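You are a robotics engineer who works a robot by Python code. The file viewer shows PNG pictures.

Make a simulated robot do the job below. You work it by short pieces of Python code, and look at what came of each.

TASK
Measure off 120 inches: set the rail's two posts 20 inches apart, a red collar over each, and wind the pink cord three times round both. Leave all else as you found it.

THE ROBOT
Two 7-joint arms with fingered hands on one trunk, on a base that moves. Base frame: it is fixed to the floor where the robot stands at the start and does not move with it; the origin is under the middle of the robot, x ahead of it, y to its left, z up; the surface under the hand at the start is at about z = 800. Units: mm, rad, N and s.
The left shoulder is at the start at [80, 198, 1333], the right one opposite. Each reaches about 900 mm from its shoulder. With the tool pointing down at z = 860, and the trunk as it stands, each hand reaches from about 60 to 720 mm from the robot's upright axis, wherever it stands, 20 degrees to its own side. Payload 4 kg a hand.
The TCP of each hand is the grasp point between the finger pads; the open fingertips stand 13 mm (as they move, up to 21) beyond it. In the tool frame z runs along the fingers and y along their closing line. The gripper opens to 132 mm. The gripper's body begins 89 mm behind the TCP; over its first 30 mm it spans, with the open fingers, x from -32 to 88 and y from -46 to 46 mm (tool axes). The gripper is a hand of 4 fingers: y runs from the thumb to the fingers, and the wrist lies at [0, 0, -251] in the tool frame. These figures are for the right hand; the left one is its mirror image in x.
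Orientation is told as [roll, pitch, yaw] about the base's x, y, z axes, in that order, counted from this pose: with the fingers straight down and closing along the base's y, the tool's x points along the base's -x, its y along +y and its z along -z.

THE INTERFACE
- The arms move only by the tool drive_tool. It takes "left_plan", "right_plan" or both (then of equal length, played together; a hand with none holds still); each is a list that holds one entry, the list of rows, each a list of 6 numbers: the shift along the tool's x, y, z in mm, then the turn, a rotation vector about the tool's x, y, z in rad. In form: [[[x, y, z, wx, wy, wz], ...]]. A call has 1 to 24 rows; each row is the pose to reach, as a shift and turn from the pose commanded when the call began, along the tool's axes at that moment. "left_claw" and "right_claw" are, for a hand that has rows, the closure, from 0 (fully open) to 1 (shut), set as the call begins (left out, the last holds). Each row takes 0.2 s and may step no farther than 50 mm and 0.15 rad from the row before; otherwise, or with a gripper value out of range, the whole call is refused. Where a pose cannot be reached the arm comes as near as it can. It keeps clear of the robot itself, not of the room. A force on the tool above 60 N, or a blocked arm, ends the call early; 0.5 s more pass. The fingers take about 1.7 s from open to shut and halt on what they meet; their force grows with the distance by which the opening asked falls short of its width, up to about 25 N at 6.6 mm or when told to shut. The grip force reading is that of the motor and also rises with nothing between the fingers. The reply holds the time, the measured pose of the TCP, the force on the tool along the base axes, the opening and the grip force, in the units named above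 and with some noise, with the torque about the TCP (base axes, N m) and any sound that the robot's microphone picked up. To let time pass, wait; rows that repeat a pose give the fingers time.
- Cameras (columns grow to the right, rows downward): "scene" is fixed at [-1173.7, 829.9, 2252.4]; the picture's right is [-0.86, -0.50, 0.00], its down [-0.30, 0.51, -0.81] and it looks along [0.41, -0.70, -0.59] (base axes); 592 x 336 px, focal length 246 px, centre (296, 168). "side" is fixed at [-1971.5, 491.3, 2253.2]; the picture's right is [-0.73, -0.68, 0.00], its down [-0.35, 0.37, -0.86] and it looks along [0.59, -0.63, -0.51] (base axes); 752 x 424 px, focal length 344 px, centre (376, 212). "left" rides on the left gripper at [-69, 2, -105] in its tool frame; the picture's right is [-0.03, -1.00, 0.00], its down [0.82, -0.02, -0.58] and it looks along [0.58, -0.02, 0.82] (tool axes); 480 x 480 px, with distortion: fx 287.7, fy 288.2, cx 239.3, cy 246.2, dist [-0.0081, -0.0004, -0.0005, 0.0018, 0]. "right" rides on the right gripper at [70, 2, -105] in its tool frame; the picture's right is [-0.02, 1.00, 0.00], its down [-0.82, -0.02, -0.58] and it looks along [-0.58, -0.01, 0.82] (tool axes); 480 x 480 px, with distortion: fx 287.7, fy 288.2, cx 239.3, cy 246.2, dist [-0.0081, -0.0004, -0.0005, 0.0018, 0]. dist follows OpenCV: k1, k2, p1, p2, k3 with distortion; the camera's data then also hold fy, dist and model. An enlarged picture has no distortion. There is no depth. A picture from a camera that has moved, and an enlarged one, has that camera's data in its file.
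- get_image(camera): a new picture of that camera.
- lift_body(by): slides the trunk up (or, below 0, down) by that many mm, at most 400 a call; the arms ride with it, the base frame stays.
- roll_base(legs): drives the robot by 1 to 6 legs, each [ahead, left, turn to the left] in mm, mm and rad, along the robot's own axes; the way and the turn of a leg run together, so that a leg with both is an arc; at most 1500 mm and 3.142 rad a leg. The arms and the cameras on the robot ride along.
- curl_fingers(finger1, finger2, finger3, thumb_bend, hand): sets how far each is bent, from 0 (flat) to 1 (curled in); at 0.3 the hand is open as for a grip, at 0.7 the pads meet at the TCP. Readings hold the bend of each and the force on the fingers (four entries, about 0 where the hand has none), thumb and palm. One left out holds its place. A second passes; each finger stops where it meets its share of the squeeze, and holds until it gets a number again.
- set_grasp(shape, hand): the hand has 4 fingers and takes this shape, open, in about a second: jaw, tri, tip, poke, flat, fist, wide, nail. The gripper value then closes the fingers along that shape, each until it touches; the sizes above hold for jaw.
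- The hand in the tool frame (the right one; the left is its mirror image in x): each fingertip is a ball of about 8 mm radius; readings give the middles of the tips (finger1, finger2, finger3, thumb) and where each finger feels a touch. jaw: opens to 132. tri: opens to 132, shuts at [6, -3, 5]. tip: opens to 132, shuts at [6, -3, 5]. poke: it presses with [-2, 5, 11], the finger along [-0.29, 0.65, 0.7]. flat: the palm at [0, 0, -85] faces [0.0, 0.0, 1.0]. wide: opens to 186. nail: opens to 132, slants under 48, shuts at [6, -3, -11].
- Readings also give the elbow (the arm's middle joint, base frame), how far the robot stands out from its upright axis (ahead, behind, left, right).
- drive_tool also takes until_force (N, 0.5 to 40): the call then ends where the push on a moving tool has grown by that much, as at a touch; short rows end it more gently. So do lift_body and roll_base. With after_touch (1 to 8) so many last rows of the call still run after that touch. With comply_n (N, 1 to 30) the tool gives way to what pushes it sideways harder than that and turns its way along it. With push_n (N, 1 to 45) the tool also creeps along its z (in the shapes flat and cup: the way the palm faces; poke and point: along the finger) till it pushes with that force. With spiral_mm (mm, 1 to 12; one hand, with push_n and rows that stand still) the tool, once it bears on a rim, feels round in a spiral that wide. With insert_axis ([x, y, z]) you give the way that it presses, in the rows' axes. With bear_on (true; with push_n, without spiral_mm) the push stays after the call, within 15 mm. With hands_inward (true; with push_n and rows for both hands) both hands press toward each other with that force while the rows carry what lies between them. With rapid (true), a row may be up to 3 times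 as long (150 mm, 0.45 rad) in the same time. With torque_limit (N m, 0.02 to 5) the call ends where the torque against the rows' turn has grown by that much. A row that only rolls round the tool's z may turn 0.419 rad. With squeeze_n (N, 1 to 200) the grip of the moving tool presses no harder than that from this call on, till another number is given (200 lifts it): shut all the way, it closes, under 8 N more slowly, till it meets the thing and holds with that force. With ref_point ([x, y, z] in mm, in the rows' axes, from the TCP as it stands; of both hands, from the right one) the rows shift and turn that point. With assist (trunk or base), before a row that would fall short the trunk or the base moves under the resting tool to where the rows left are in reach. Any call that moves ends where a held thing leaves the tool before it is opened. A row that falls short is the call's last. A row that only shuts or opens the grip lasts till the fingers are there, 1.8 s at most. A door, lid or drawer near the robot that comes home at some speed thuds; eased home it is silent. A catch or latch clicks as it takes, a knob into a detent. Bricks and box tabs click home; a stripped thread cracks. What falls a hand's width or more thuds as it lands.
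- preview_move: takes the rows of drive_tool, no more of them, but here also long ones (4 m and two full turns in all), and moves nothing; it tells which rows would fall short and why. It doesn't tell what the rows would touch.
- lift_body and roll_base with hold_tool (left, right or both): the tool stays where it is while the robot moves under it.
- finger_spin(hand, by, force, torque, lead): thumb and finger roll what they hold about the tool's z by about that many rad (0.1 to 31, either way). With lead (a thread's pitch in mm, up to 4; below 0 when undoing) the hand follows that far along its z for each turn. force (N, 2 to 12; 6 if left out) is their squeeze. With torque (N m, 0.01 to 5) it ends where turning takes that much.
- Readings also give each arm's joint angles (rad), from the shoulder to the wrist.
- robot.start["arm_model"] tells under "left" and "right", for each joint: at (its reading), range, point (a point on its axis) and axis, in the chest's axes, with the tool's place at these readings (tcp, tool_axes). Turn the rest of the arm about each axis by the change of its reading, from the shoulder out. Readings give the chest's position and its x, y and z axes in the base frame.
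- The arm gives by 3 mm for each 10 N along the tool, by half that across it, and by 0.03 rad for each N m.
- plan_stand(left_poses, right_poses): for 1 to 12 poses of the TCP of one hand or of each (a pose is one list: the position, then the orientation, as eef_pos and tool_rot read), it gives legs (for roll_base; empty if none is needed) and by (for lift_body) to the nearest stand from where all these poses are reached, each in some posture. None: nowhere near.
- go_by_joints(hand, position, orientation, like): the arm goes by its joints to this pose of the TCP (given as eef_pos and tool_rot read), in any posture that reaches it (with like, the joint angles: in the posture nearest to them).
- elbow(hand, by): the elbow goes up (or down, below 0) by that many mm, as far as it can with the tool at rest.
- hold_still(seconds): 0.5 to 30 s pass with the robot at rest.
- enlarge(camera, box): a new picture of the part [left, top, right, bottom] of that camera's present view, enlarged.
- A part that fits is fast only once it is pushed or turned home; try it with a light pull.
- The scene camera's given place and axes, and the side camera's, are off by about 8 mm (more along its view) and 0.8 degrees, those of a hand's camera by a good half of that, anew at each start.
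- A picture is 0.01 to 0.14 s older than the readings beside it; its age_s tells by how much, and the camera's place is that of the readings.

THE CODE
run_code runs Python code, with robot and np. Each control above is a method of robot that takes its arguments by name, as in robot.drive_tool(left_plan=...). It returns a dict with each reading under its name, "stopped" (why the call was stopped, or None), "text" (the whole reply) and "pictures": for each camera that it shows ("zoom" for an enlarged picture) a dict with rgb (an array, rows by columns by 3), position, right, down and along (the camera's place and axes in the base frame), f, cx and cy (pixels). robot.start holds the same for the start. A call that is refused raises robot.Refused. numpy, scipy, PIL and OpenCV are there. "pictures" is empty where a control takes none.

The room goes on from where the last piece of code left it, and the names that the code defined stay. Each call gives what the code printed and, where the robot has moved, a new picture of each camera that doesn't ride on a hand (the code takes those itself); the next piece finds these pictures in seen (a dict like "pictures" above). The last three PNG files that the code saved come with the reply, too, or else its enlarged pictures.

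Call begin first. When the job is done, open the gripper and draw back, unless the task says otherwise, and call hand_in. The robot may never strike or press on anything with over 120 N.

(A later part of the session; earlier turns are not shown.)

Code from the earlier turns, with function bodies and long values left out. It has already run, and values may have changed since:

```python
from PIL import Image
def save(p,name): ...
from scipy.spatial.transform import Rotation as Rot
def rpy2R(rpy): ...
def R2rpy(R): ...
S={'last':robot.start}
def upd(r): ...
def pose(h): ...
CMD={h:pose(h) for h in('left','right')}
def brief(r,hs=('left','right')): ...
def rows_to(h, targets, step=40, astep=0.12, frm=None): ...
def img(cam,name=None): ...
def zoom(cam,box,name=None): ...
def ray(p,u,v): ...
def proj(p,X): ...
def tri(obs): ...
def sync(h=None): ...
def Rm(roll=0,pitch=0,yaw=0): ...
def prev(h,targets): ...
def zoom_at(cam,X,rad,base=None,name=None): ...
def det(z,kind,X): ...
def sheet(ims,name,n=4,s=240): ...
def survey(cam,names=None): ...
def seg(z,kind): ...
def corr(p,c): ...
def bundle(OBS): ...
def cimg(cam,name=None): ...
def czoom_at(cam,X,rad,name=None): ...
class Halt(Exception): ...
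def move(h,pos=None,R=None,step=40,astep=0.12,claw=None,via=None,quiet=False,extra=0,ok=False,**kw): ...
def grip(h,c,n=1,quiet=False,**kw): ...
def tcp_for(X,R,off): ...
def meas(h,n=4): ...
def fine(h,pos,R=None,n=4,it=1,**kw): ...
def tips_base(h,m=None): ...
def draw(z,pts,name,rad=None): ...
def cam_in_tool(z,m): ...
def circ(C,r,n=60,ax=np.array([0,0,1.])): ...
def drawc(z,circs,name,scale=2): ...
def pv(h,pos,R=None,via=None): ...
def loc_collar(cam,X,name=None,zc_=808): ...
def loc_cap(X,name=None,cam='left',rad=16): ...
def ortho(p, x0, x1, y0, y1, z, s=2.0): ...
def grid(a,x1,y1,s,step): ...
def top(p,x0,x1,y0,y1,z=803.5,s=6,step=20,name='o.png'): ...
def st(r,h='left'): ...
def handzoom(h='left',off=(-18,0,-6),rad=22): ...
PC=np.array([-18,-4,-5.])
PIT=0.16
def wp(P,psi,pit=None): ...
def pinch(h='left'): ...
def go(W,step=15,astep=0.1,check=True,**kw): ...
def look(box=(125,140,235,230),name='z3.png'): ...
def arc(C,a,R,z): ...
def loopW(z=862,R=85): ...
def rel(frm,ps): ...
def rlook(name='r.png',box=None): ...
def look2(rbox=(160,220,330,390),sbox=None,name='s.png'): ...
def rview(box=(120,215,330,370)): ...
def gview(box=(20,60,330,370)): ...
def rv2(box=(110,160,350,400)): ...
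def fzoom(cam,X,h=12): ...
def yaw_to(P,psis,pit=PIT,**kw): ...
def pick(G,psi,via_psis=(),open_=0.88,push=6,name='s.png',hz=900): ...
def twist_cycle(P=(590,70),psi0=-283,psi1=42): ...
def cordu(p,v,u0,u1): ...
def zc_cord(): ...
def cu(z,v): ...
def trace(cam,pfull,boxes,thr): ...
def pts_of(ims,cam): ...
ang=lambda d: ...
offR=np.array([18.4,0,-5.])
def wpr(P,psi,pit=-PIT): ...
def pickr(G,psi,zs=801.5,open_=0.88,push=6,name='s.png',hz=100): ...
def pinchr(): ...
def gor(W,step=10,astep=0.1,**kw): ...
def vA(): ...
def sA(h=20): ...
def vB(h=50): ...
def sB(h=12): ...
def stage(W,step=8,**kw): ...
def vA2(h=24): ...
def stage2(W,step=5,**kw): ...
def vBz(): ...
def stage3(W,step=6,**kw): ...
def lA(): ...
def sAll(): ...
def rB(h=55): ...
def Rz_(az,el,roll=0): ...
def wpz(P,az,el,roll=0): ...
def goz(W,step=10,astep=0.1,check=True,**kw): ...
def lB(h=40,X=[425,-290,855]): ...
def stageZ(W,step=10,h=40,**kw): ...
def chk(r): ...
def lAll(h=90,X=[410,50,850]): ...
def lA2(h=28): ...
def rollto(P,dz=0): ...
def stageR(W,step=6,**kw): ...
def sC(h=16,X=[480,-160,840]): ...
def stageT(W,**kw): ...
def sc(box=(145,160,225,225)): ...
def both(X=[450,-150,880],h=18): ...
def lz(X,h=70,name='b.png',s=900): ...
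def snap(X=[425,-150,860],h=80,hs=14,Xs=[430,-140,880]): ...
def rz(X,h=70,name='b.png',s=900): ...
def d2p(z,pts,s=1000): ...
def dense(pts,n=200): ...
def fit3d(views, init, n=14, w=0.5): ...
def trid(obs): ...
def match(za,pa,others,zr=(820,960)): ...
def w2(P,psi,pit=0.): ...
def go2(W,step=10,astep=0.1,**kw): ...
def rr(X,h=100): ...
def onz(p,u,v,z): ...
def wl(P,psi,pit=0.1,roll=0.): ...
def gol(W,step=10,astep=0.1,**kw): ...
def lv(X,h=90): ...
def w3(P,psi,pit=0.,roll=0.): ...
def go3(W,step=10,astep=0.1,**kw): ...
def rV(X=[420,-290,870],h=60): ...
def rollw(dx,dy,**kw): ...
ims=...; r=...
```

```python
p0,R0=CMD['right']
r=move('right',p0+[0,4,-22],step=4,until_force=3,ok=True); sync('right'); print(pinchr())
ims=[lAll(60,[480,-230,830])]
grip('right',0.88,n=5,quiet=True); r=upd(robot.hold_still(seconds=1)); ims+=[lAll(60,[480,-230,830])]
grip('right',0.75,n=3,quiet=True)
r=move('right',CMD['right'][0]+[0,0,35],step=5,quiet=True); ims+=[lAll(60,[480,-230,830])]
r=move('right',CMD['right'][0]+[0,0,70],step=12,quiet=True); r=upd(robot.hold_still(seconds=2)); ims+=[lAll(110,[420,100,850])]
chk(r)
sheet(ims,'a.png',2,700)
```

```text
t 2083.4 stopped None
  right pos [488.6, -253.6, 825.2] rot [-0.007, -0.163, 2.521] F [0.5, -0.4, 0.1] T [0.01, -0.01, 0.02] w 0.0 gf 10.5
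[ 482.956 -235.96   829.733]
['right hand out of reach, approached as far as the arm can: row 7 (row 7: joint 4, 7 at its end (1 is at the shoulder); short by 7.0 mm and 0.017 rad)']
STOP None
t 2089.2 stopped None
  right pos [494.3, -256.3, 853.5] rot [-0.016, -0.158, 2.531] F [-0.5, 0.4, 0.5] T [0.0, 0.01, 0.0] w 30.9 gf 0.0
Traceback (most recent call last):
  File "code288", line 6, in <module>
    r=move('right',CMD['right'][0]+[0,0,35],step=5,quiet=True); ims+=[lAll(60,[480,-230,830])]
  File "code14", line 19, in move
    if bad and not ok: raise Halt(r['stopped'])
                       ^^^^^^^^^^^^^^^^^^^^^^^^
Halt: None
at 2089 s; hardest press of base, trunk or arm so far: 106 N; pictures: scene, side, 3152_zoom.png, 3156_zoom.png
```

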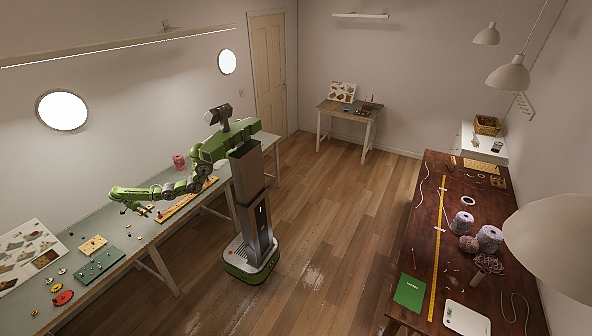

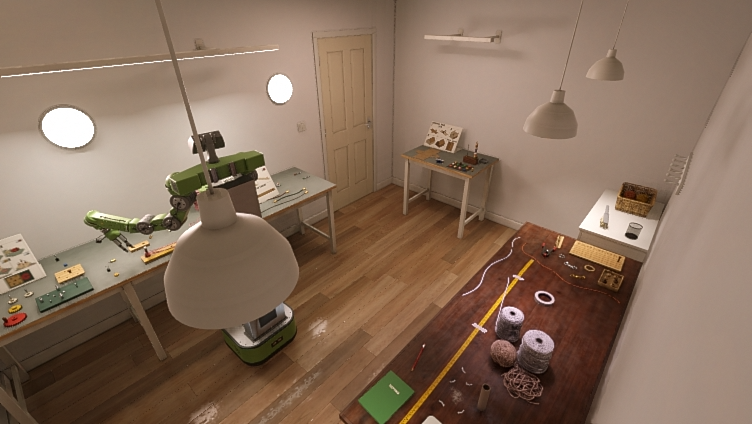

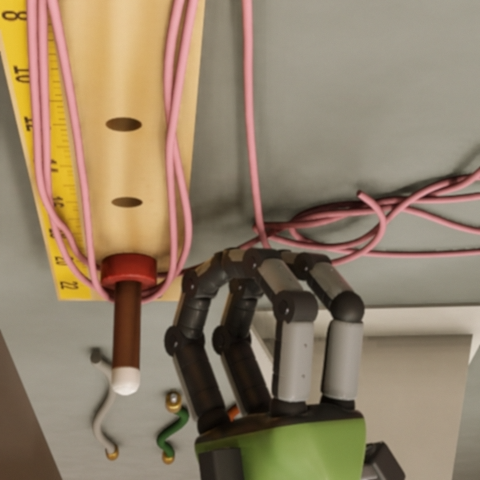

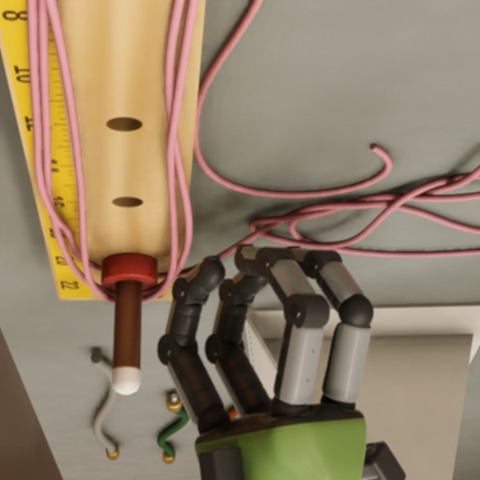

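```python
import inspect
r=robot.hold_still(seconds=0.5)
print(r['text'])
```

```text
time: 2089.7
left_eef_pos: [417.7, 309.8, 961.4]
left_tool_rot: [-0.004, 0.352, 1.605]
left_force: [-0.2, -0.3, -0.6]
left_mean force: [0.05, 0.63, 0.03]
left_ft_torque: [0.01, -0.02, 0.01]
left_grip_width: 104.6
left_grasp_force: 0.1
left_shape: nail
left_bend: [0.38, 0.38, 0.38, 0.39]
left_finger forces: [0.0, 0.0, 0.0, 0.1, 0.1, 0.1]
left_fingertips: [[-17.9, 61.2, 5.6], [17.9, 61.4, 4.9], [17.4, -61.0, 4.8], [-18.5, -61.4, 4.8]]
left_joint angles: [0.723, 0.576, 0.607, 0.654, 1.587, -2.854, -2.482]
left_elbow: [197.4, 182.0, 1153.3]
right_eef_pos: [494.2, -256.4, 853.3]
right_tool_rot: [-0.014, -0.158, 2.531]
right_force: [-0.6, 0.0, -0.3]
right_mean force: [-0.41, 0.19, 0.0]
right_ft_torque: [0.05, 0.02, 0.0]
right_grip_width: 30.9
right_grasp_force: 0.0
right_shape: nail
right_bend: [0.65, 0.64, 0.65, 0.49]
right_finger forces: [0.0, 0.1, 0.0, 0.0, 0.0, 0.1]
right_fingertips: [[18.0, 24.1, -11.4], [-18.0, 24.6, -10.6], [-18.5, -23.5, -10.3], [18.6, -23.2, -11.1]]
right_joint angles: [-0.171, 0.195, 1.213, 0.072, 0.744, -1.911, 3.016]
right_elbow: [228.1, -348.5, 1167.2]
trunk travel left (down, up): [-730.0, 110.0]
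robot x, y, heading: [-64.1, -202.6, 0.054]
stands out: [645.0, 275.0, 636.0, 275.0]
chest position: [-58.9, -199.4, 1323.7]
chest axes: [[0.9986, 0.052, -0.0028], [-0.052, 0.9986, -0.0014], [0.0028, 0.0015, 1.0]]
hardest press of base, trunk or arm so far: 106 N
stops so far: 3
at 2090 s; hardest press of base, trunk or arm so far: 106 N; pictures: scene, side
```

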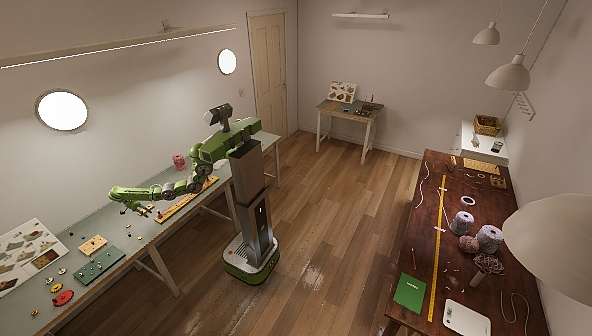

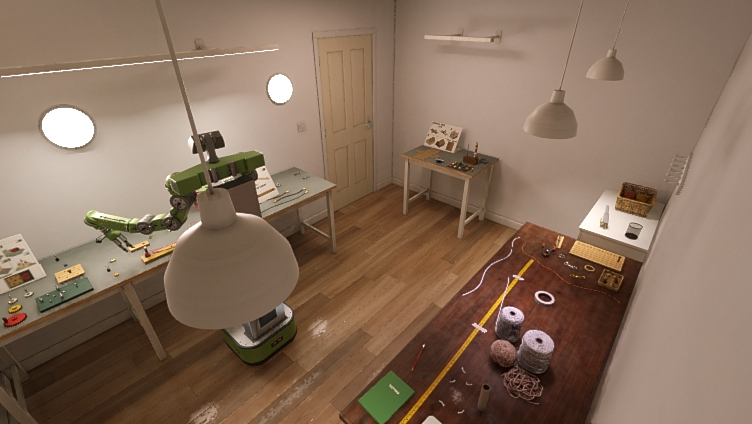

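```python
r=upd(robot.lift_body(by=80)); sync('left'); sync('right')
print(r['stopped'],r['right_eef_pos'],r['right_tool_rot'],r['right_joint angles'],r['right_force']); chk(r)
a=rr([460,-260,830],120); b=lAll(90)
sheet([a,b],'s.png',2,700)
```

```text
None [494.4, -255.2, 934.4] [-0.014, -0.158, 2.531] [-0.169, 0.199, 1.246, 0.026, 0.74, -1.902, 3.011] [-0.5, -0.1, -1.1]
[0.723, 0.567, 0.651, 0.62, 1.581, -2.85, -2.487] [-0.169, 0.199, 1.246, 0.026, 0.74, -1.902, 3.011] ['hardest press of base, trunk or arm so far: 106 N', 'stops so far: 3']
at 2091 s; hardest press of base, trunk or arm so far: 106 N; pictures: scene, side, s.png
```

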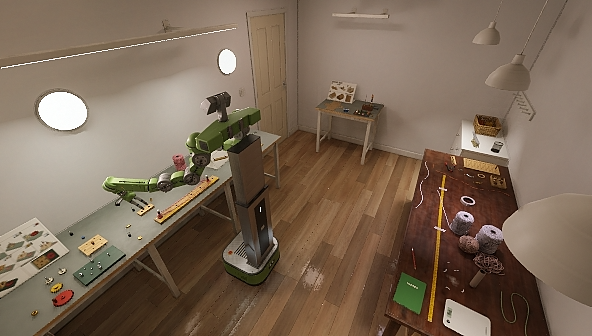

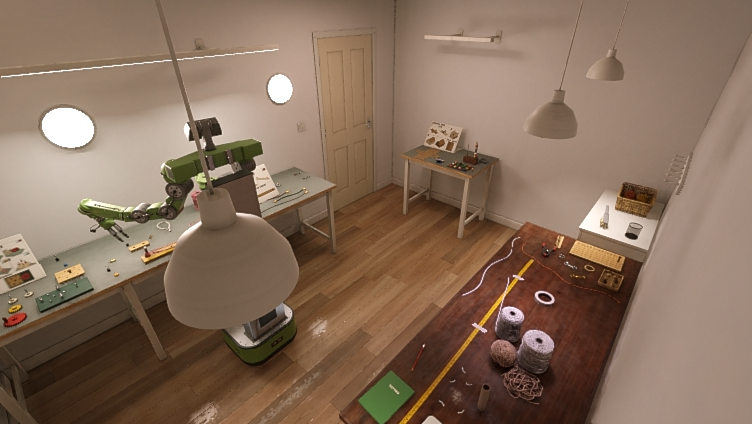

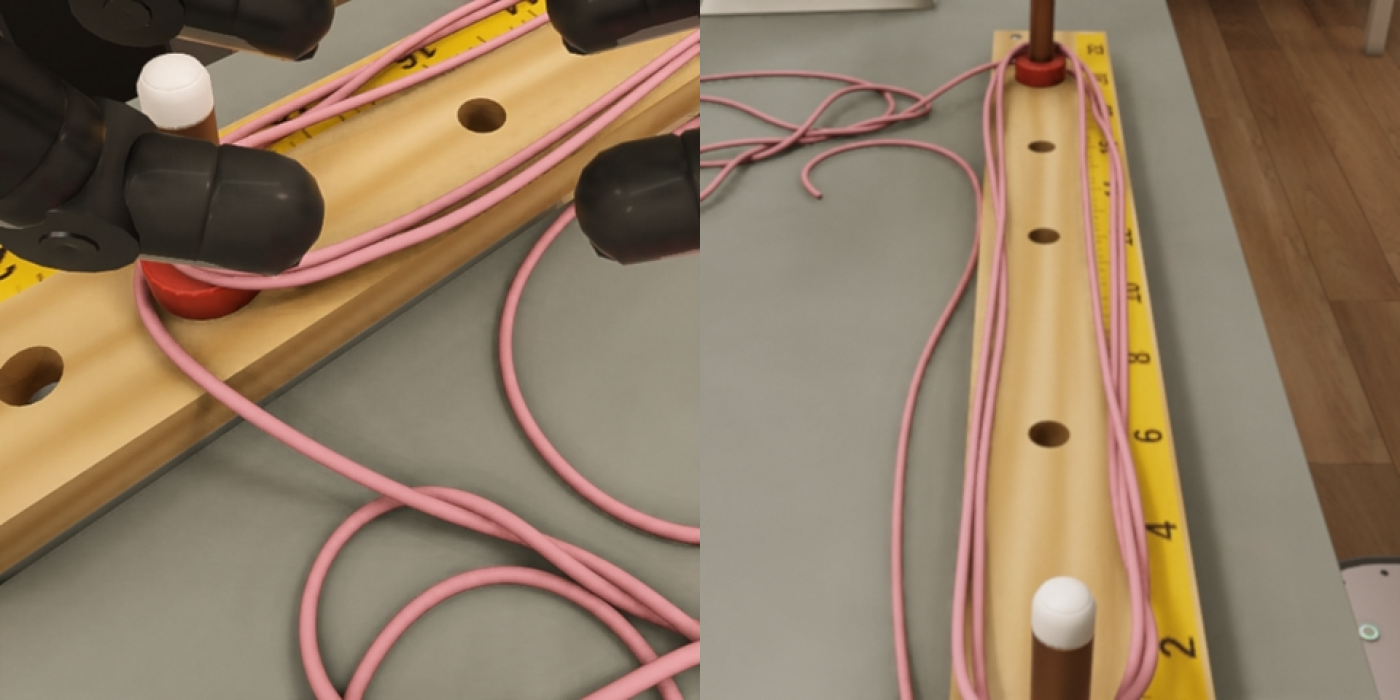

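```python
r=gor([([490,-255,960],-170),([480,-250,980],-120)],step=15)
chk(r)
r=grip('right',0.0,n=4,quiet=True)
p=cimg('right'); Image.fromarray(p['rgb']).resize((900,900)).save('a.png')
top(p,340,700,-400,-60,z=815,s=3,name='o.png')
```

```text
preview: every row is in reach
pinchr [ 489.648 -276.45   977.985] F [0.01, -0.29, 0.18] gf 0.1 j [-0.154, 0.428, 0.953, 0.251, 0.998, -2.381, 1.637]
[0.724, 0.56, 0.74, 0.546, 1.616, -2.885, -2.452] [-0.154, 0.428, 0.953, 0.251, 0.998, -2.381, 1.637] ['hardest press of base, trunk or arm so far: 106 N', 'stops so far: 3']
at 2097 s; hardest press of base, trunk or arm so far: 106 N; pictures: scene, side, a.png, o.png
```

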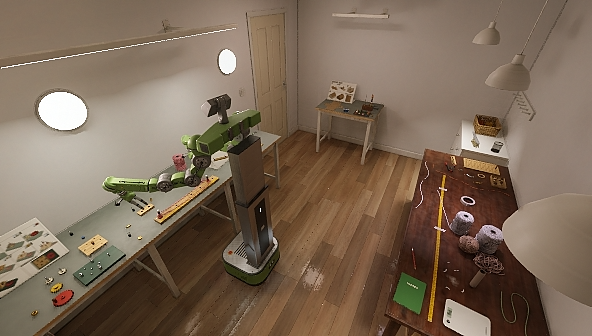

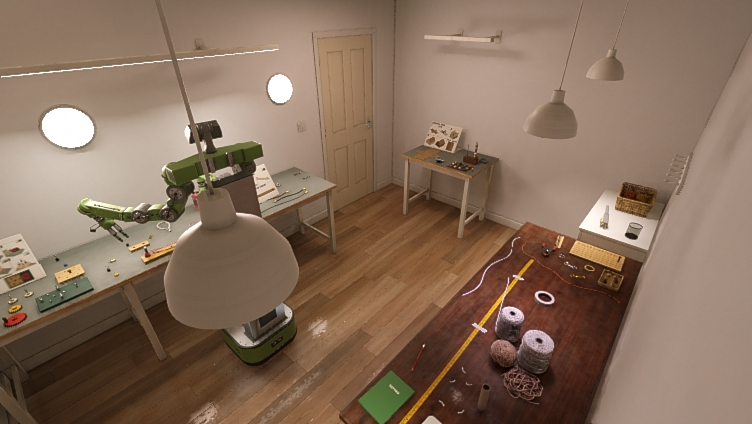

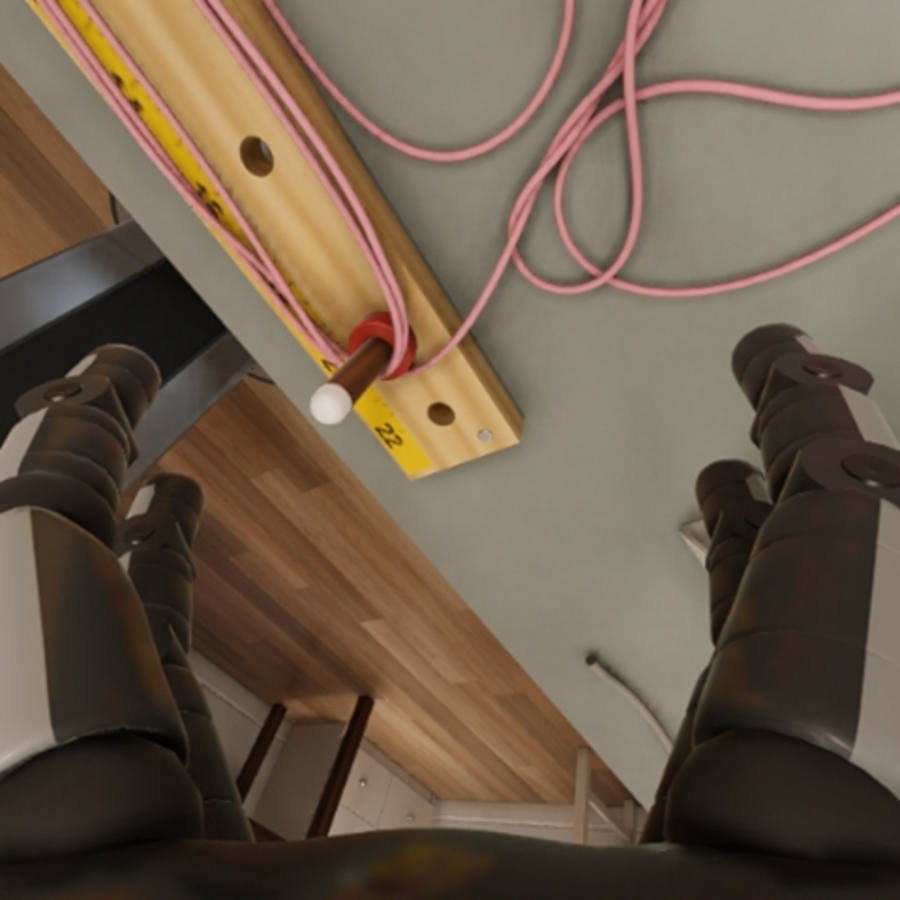

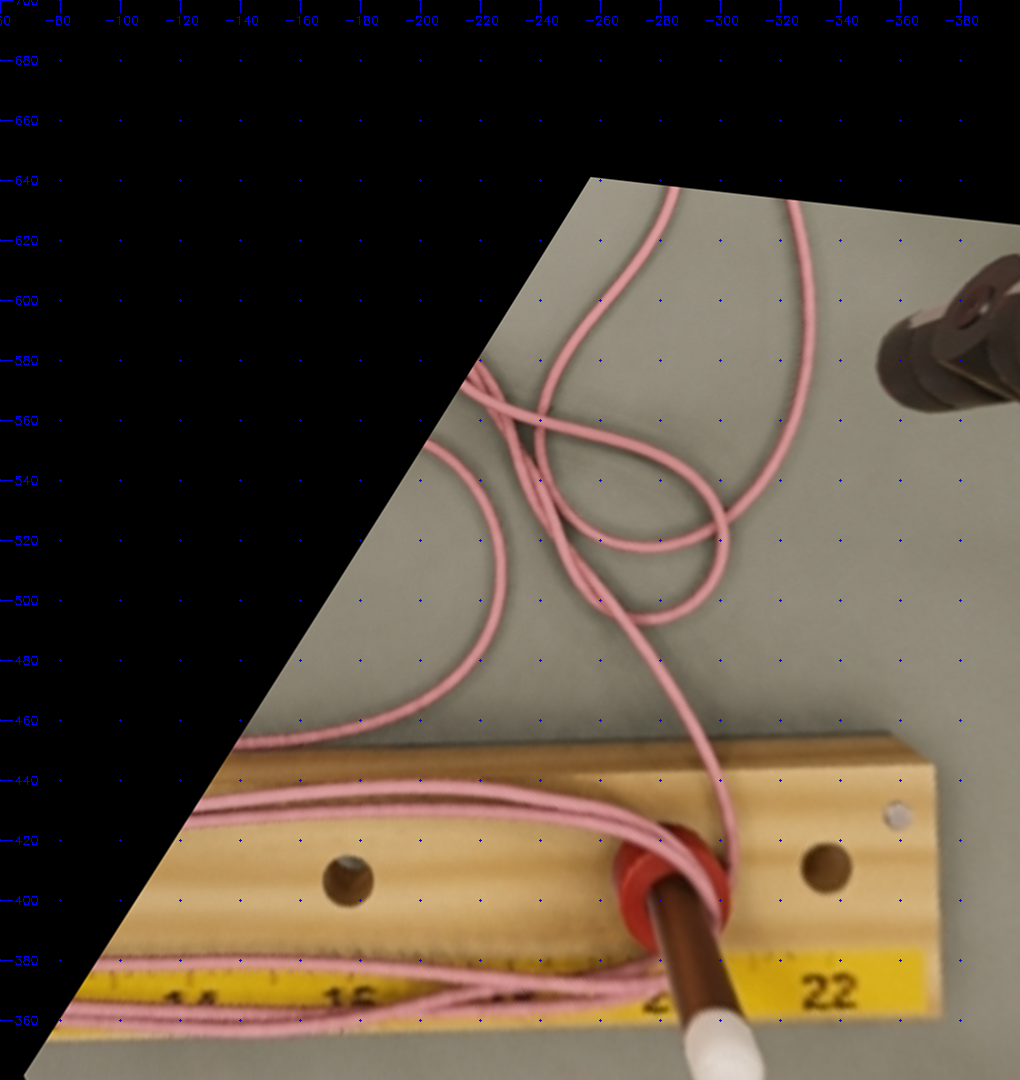

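```python
print(PIT,offR,PC)
r=gor([([480,-200,1000],-60),([470,-130,1010],0,0.35)],step=20)
chk(r)
p=cimg('right'); Image.fromarray(p['rgb']).resize((900,900)).save('a.png')
top(p,340,680,-380,100,z=804,s=2.5,name='o.png')
```

```text
0.16 [18.4  0.  -5. ] [-18.   -1.9  -5. ]
preview: every row is in reach
pinchr [ 630.047 -357.606  996.1  ] F [0.03, 0.19, -0.33] gf 0.0 j [0.059, 0.389, 0.485, 1.098, 0.901, -2.053, -0.801]
[0.724, 0.56, 0.764, 0.522, 1.616, -2.885, -2.454] [0.059, 0.389, 0.485, 1.098, 0.901, -2.053, -0.801] ['hardest press of base, trunk or arm so far: 106 N', 'stops so far: 3']
at 2103 s; hardest press of base, trunk or arm so far: 106 N; pictures: scene, side, a.png, o.png
```

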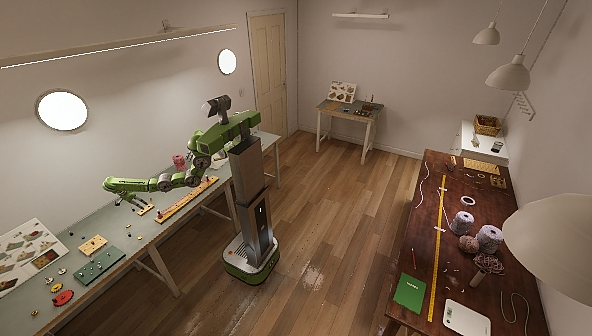

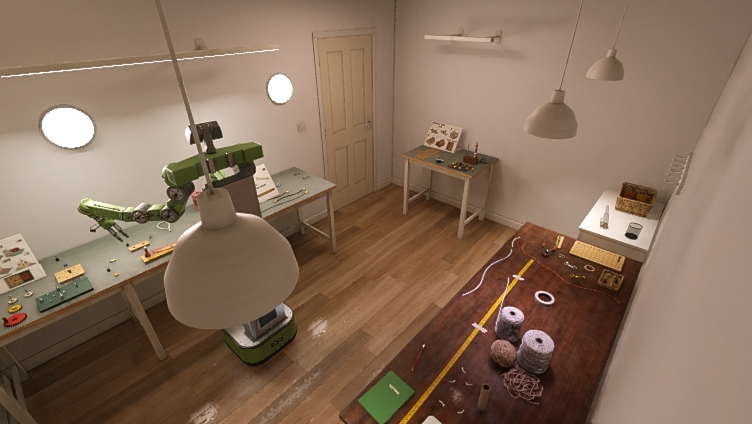

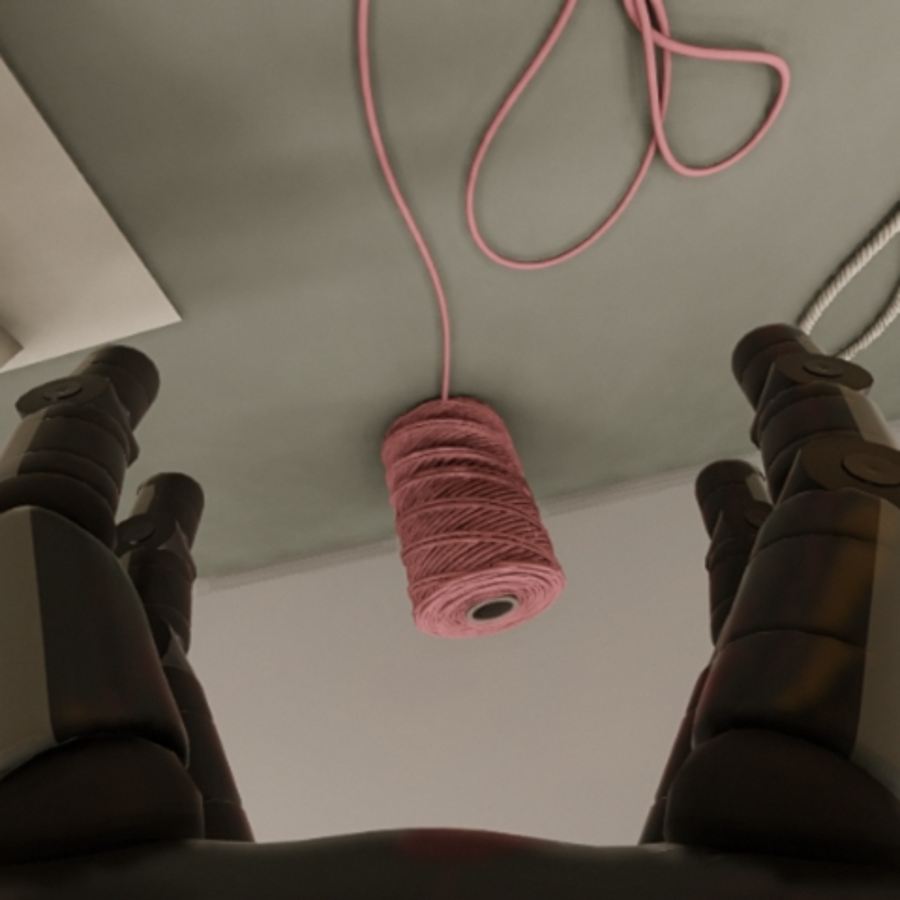

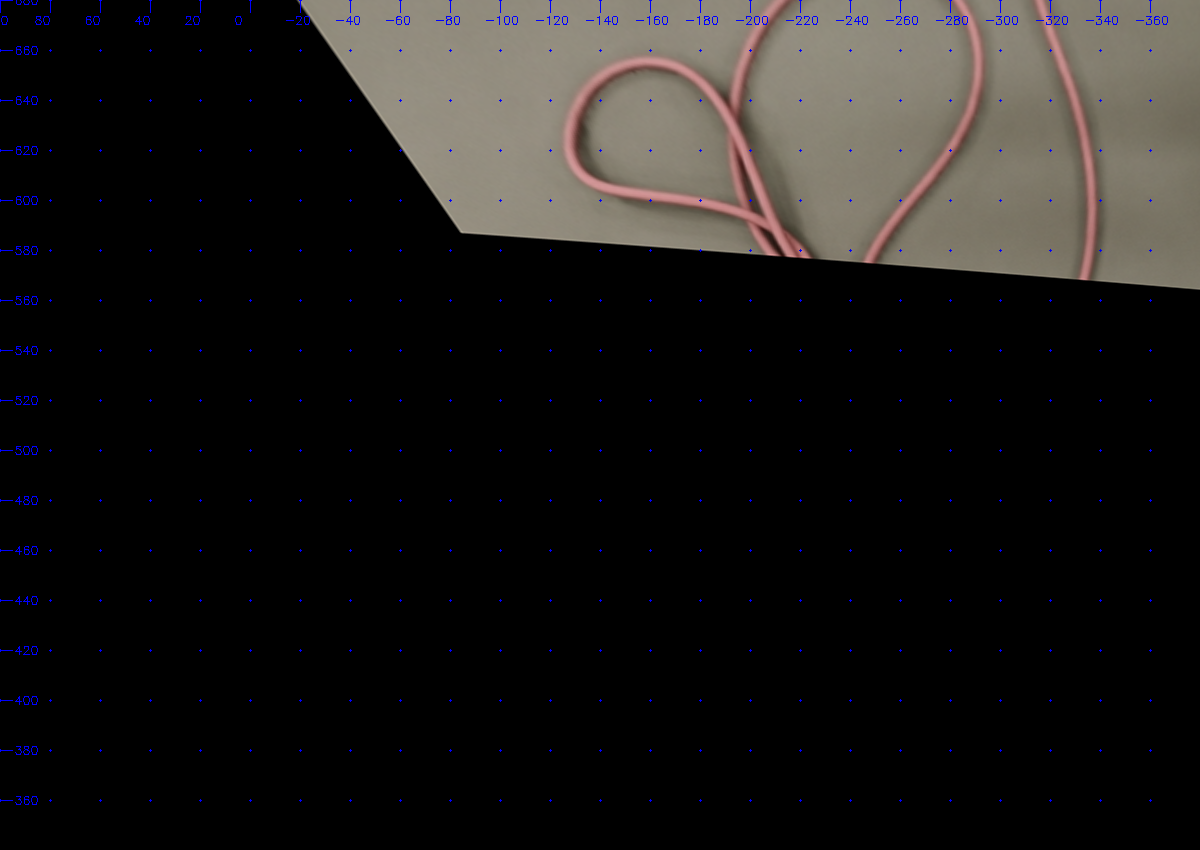

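```python
print(CMD['right']); print(pose('right')); print(S['last']['right_eef_pos'],S['last']['right_tool_rot'])
print(CMD['left']); print(pose('left'))
print(r['text'])
```

```text
(array([ 454.864, -118.917, 1013.411]), array([[ 0.698, -0.551, -0.458],
       [-0.576, -0.812,  0.098],
       [-0.426,  0.195, -0.884]]))
(array([ 615.9, -345.4,  992.3]), array([[ 0.813, -0.559,  0.163],
       [-0.58 , -0.755,  0.307],
       [-0.048, -0.344, -0.938]]))
[615.9, -345.4, 992.3] [0.226, -0.285, -0.066]
(array([ 418. ,  309.6, 1040.1]), array([[ 0.552,  0.83 , -0.079],
       [ 0.718, -0.521, -0.462],
       [-0.425,  0.199, -0.883]]))
(array([ 416.9,  310. , 1040.4]), array([[ 0.552,  0.83 , -0.079],
       [ 0.718, -0.521, -0.462],
       [-0.425,  0.199, -0.883]]))
time: 2102.8
left_eef_pos: [416.9, 310.0, 1040.4]
left_tool_rot: [-0.004, 0.352, 1.605]
left_force: [-0.1, 0.6, -0.7]
left_mean force: [-0.52, -0.08, -0.29]
left_ft_torque: [0.03, 0.01, -0.02]
left_grip_width: 104.6
left_grasp_force: 0.0
left_shape: nail
left_bend: [0.38, 0.38, 0.38, 0.39]
left_finger forces: [0.0, 0.0, 0.0, 0.0, 0.1, 0.1]
left_fingertips: [[-17.9, 61.2, 5.6], [17.9, 61.4, 4.9], [17.4, -61.0, 4.8], [-18.5, -61.4, 4.8]]
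left_joint angles: [0.724, 0.56, 0.764, 0.522, 1.616, -2.885, -2.454]
left_elbow: [194.3, 182.2, 1230.2]
right_eef_pos: [615.9, -345.4, 992.3]
right_tool_rot: [0.226, -0.285, -0.066]
right_force: [0.0, 0.1, -0.1]
right_mean force: [0.03, 0.19, -0.33]
right_ft_torque: [0.0, -0.01, -0.03]
right_grip_width: 131.2
right_grasp_force: 0.0
right_shape: nail
right_bend: [0.3, 0.3, 0.3, 0.31]
right_finger forces: [0.0, 0.1, 0.0, 0.0, 0.1, 0.0]
right_fingertips: [[18.6, 73.8, 5.0], [-18.2, 73.4, 4.9], [-17.5, -74.6, 4.5], [18.0, -73.8, 5.2]]
right_joint angles: [0.059, 0.389, 0.485, 1.098, 0.901, -2.053, -0.801]
right_elbow: [245.0, -395.8, 1143.8]
right joints allow a turn about the tool's z of: [4.014, -2.269]
trunk travel left (down, up): [-788.0, 52.0]
robot x, y, heading: [-64.1, -202.6, 0.054]
stands out: [702.0, 275.0, 637.0, 290.0]
chest position: [-57.5, -199.9, 1379.0]
chest axes: [[0.9986, 0.052, -0.003], [-0.052, 0.9986, -0.0011], [0.003, 0.0012, 1.0]]
hardest press of base, trunk or arm so far: 106 N
stops so far: 3
at 2103 s; hardest press of base, trunk or arm so far: 106 N; pictures: none, as the robot has not moved
```

```python
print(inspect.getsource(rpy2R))
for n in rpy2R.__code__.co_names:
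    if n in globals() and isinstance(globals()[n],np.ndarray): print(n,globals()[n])
print(rpy2R([0,0,0]))
```

```text
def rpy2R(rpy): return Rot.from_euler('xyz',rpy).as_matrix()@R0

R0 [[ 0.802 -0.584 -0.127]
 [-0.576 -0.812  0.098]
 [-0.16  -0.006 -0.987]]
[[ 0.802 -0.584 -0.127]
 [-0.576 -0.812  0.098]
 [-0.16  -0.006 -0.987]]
at 2103 s; hardest press of base, trunk or arm so far: 106 N; pictures: none, as the robot has not moved
```

```python
R0=np.diag([-1.,1,-1])
def rpy2R(rpy): return Rot.from_euler('xyz',rpy).as_matrix()@np.diag([-1.,1,-1])
sync()
p=cimg('right'); pr,Rq=pose('right')
print(p['position'],pr+Rq@[70,2,-105],p['along'],Rq@[-0.58,-0.01,0.82])
p=cimg('left'); pr,Rq=pose('left')
print(p['position'],pr+Rq@[-69,2,-105],p['along'],Rq@[0.58,-0.02,0.82])
r=gor([([490,-170,1000],0,0.3)],step=20)
chk(r)
p=cimg('right'); Image.fromarray(p['rgb']).resize((900,900)).save('a.png')
top(p,340,680,-380,100,z=804,s=2.5,name='o.png')
```

```text
[ 515.121 -358.001 1074.055] [ 518.613 -360.596 1071.251] [ 0.789  0.11  -0.605] [ 0.792  0.122 -0.606]
[ 412.34   410.818 1114.738] [ 411.029  410.826 1115.164] [ 0.053 -0.824 -0.564] [ 0.052 -0.826 -0.57 ]
preview: every row is in reach
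pinchr [ 489.249 -170.179 1000.134] F [-0.16, 0.38, 0.11] gf 0.1 j [-0.333, 0.733, 0.532, 0.405, 1.121, -2.524, -0.154]
[0.723, 0.557, 0.771, 0.52, 1.618, -2.887, -2.45] [-0.333, 0.733, 0.532, 0.405, 1.121, -2.524, -0.154] ['hardest press of base, trunk or arm so far: 106 N', 'stops so far: 3']
at 2106 s; hardest press of base, trunk or arm so far: 106 N; pictures: scene, side, a.png, o.png
```

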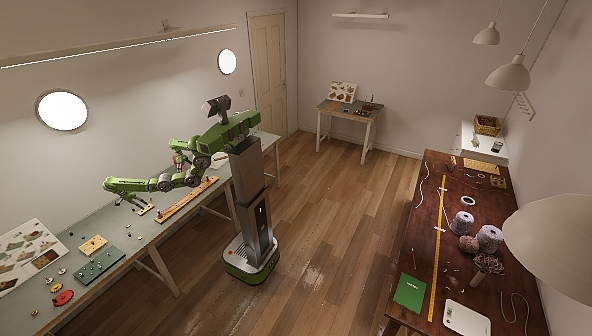

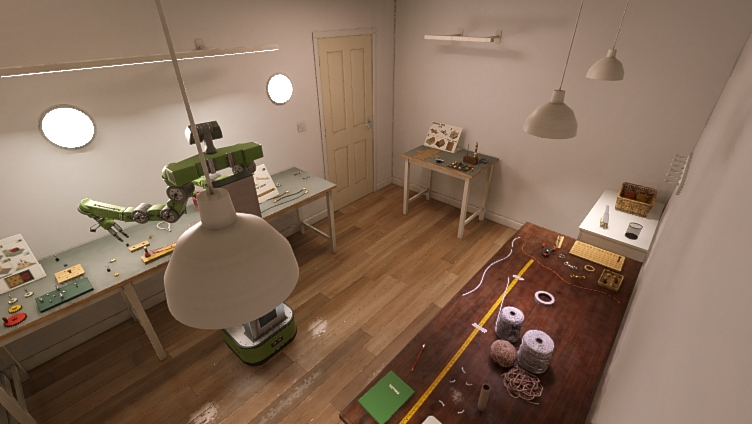

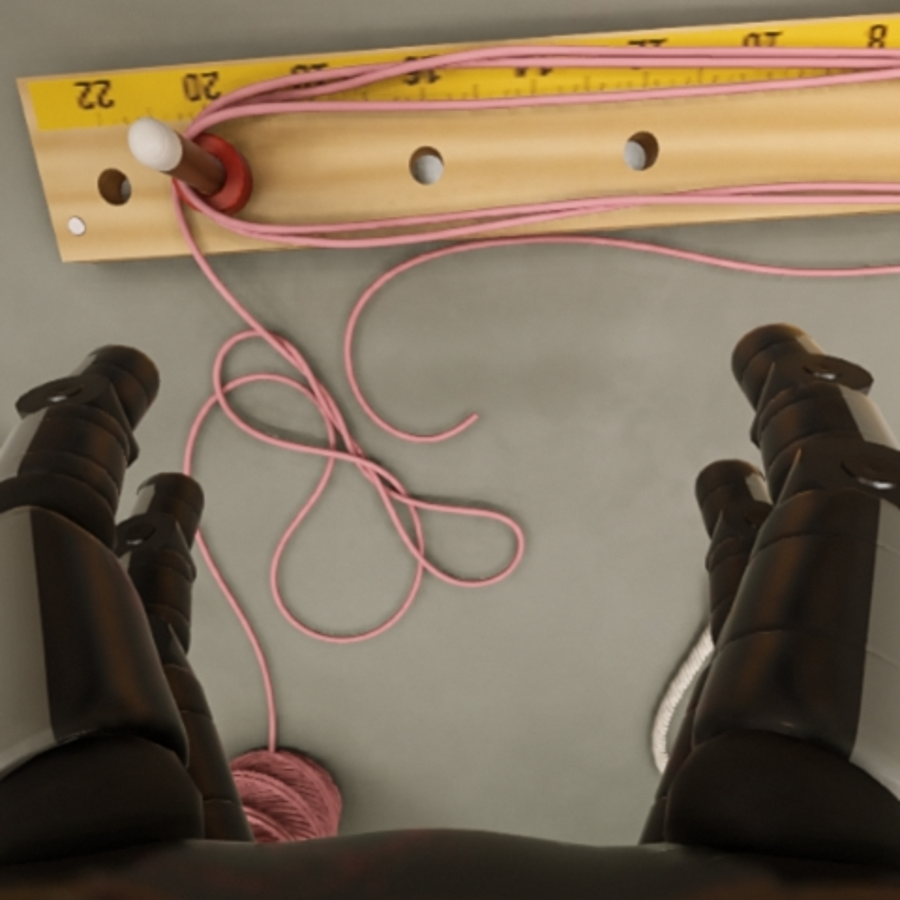

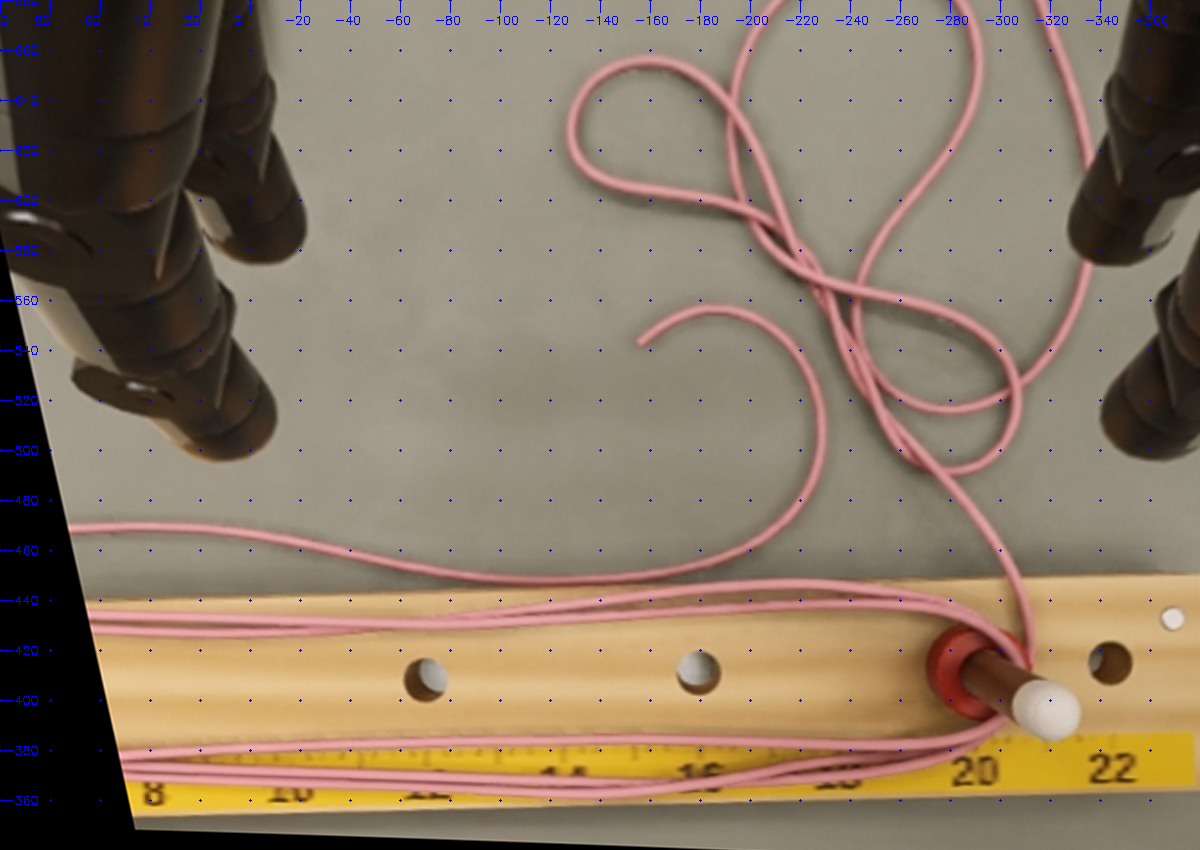

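```python
r=upd(robot.lift_body(by=-70)); sync(); chk(r); print(r['chest position'],pinchr(),pinch())
grip('right',0.88,n=6,quiet=True)
r=gor([([540,-185,920],45),([556,-188,880],90)],step=20,astep=0.12); chk(r)
p=cimg('right'); top(p,480,620,-260,-120,z=803.5,s=6,name='o.png')
print(pv('right',*wpr([425,-355,845],-90),via=[wpr([556,-188,801],90),wpr([540,-280,850],0),wpr([480,-345,860],-70)]))
```

```text
[0.723, 0.555, 0.77, 0.518, 1.6, -2.869, -2.468] [-0.333, 0.744, 0.492, 0.442, 1.133, -2.536, -0.141] ['hardest press of base, trunk or arm so far: 106 N', 'stops so far: 3']
[-56.2, -198.6, 1311.1] [ 490.849 -169.379  931.134] [418.842 328.876 969.395]
preview: every row is in reach
pinchr [ 554.682 -188.959  878.824] F [-0.05, 0.1, -0.16] gf 0.0 j [-0.284, 0.63, 0.225, 0.946, 0.915, -2.173, -2.007]
[0.723, 0.557, 0.766, 0.52, 1.599, -2.868, -2.47] [-0.284, 0.63, 0.225, 0.946, 0.915, -2.173, -2.007] ['hardest press of base, trunk or arm so far: 106 N', 'stops so far: 3']
preview: every row is in reach
True
at 2114 s; hardest press of base, trunk or arm so far: 106 N; pictures: scene, side, o.png
```

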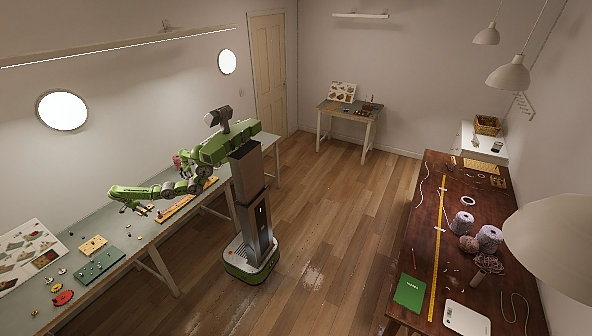

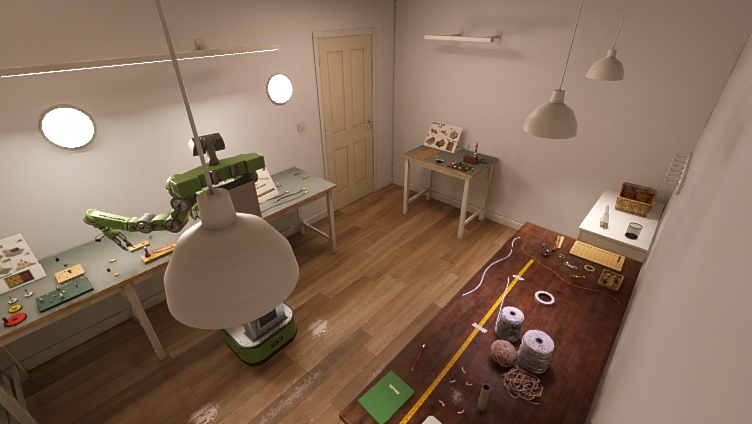

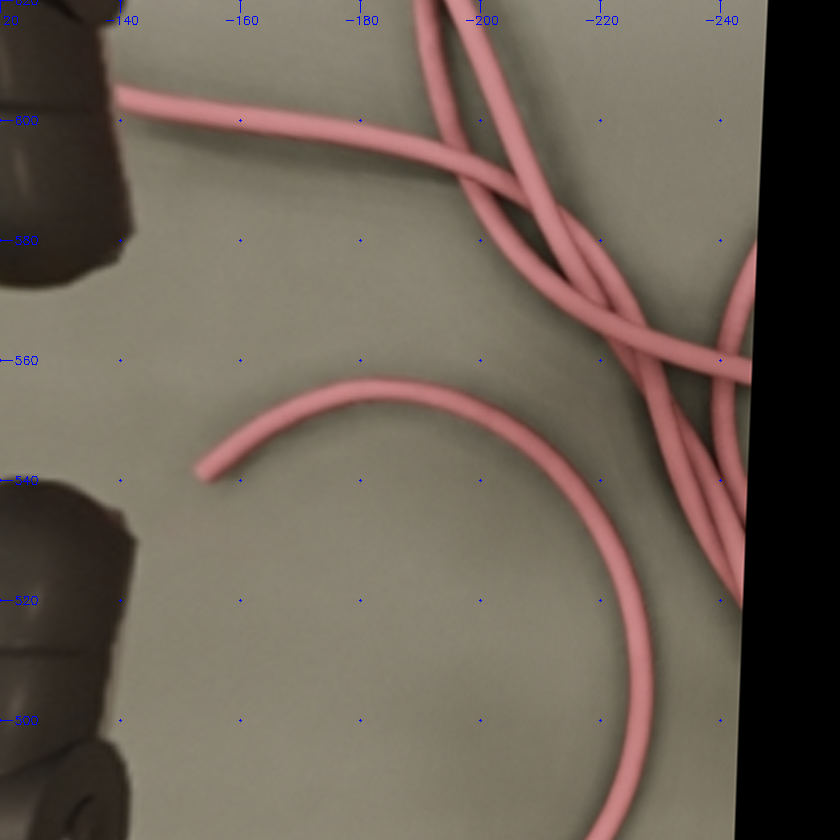

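```python
pickr([555,-182],90,hz=70)
print(pinchr())
```

```text
preview: every row is in reach
t 2121.5 stopped None
  right pos [554.2, -161.0, 800.6] rot [0.003, -0.154, 1.561] F [-0.7, 0.2, 5.8] T [-0.13, 0.01, -0.04] w 16.1 gf 0.0
t 2124.4 stopped None
  right pos [554.1, -162.4, 800.7] rot [0.001, -0.154, 1.563] F [0.1, -1.2, 6.4] T [-0.16, 0.01, 0.04] w 0.0 gf 4.9
t 2128.2 stopped None
  right pos [554.0, -164.7, 814.0] rot [0.005, -0.16, 1.561] F [0.1, 0.6, -0.7] T [-0.03, 0.0, 0.01] w 0.0 gf 11.6
[[18.2, 6.0, -10.2], [-17.5, 5.2, -10.1], [-17.4, -5.7, -10.5], [19.5, -7.0, -10.0]]
[ 553.839 -183.661  816.005]
at 2128 s; hardest press of base, trunk or arm so far: 106 N; pictures: scene, side, s.png
```

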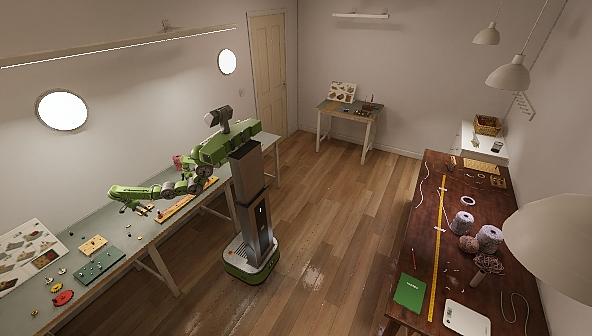

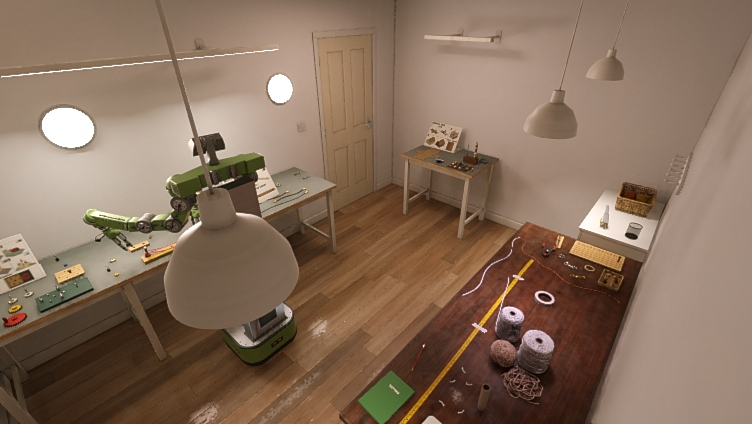

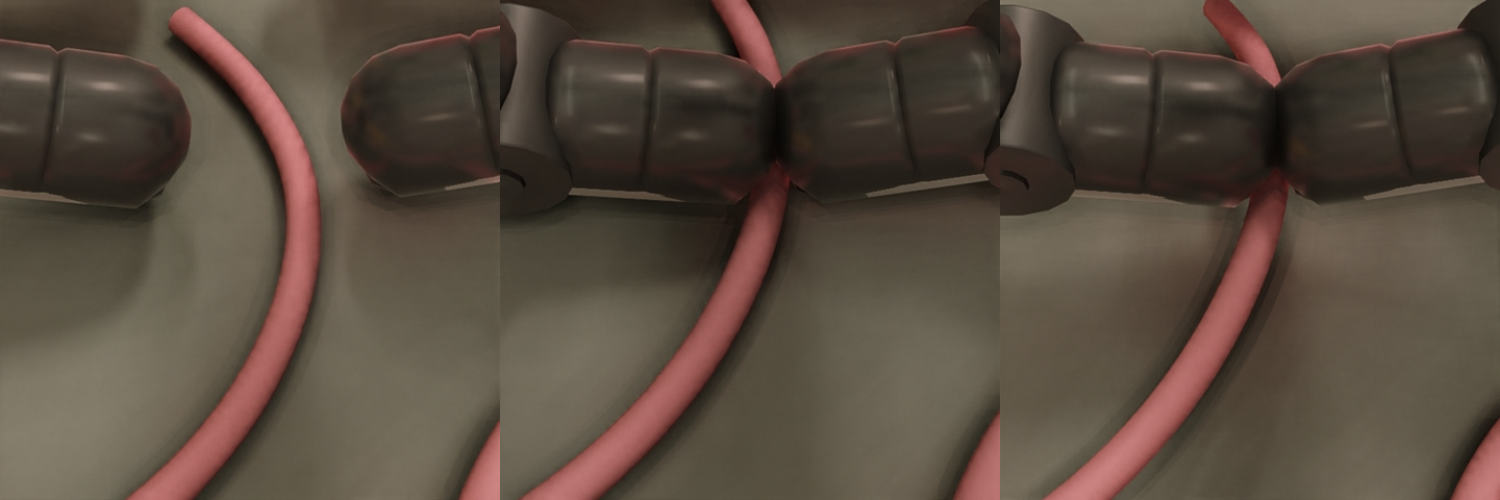

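```python
r=gor([([556,-190,835],85),([560,-245,845],35),([535,-295,855],-20),([500,-325,862],-65)],step=10,astep=0.1,until_force=5)
chk(r)
a=lAll(110); b=rr([430,-250,840],130)
sheet([a,b],'s.png',2,750)
```

```text
preview: every row is in reach
pinchr [ 500.834 -324.791  862.043] F [0.45, 0.08, -0.48] gf 11.5 j [-0.134, 0.113, 0.702, 1.066, 0.695, -2.318, 0.55]
[0.723, 0.56, 0.784, 0.501, 1.606, -2.875, -2.463] [-0.134, 0.113, 0.702, 1.066, 0.695, -2.318, 0.55] ['hardest press of base, trunk or arm so far: 106 N', 'stops so far: 3']
at 2138 s; hardest press of base, trunk or arm so far: 106 N; pictures: scene, side, s.png
```

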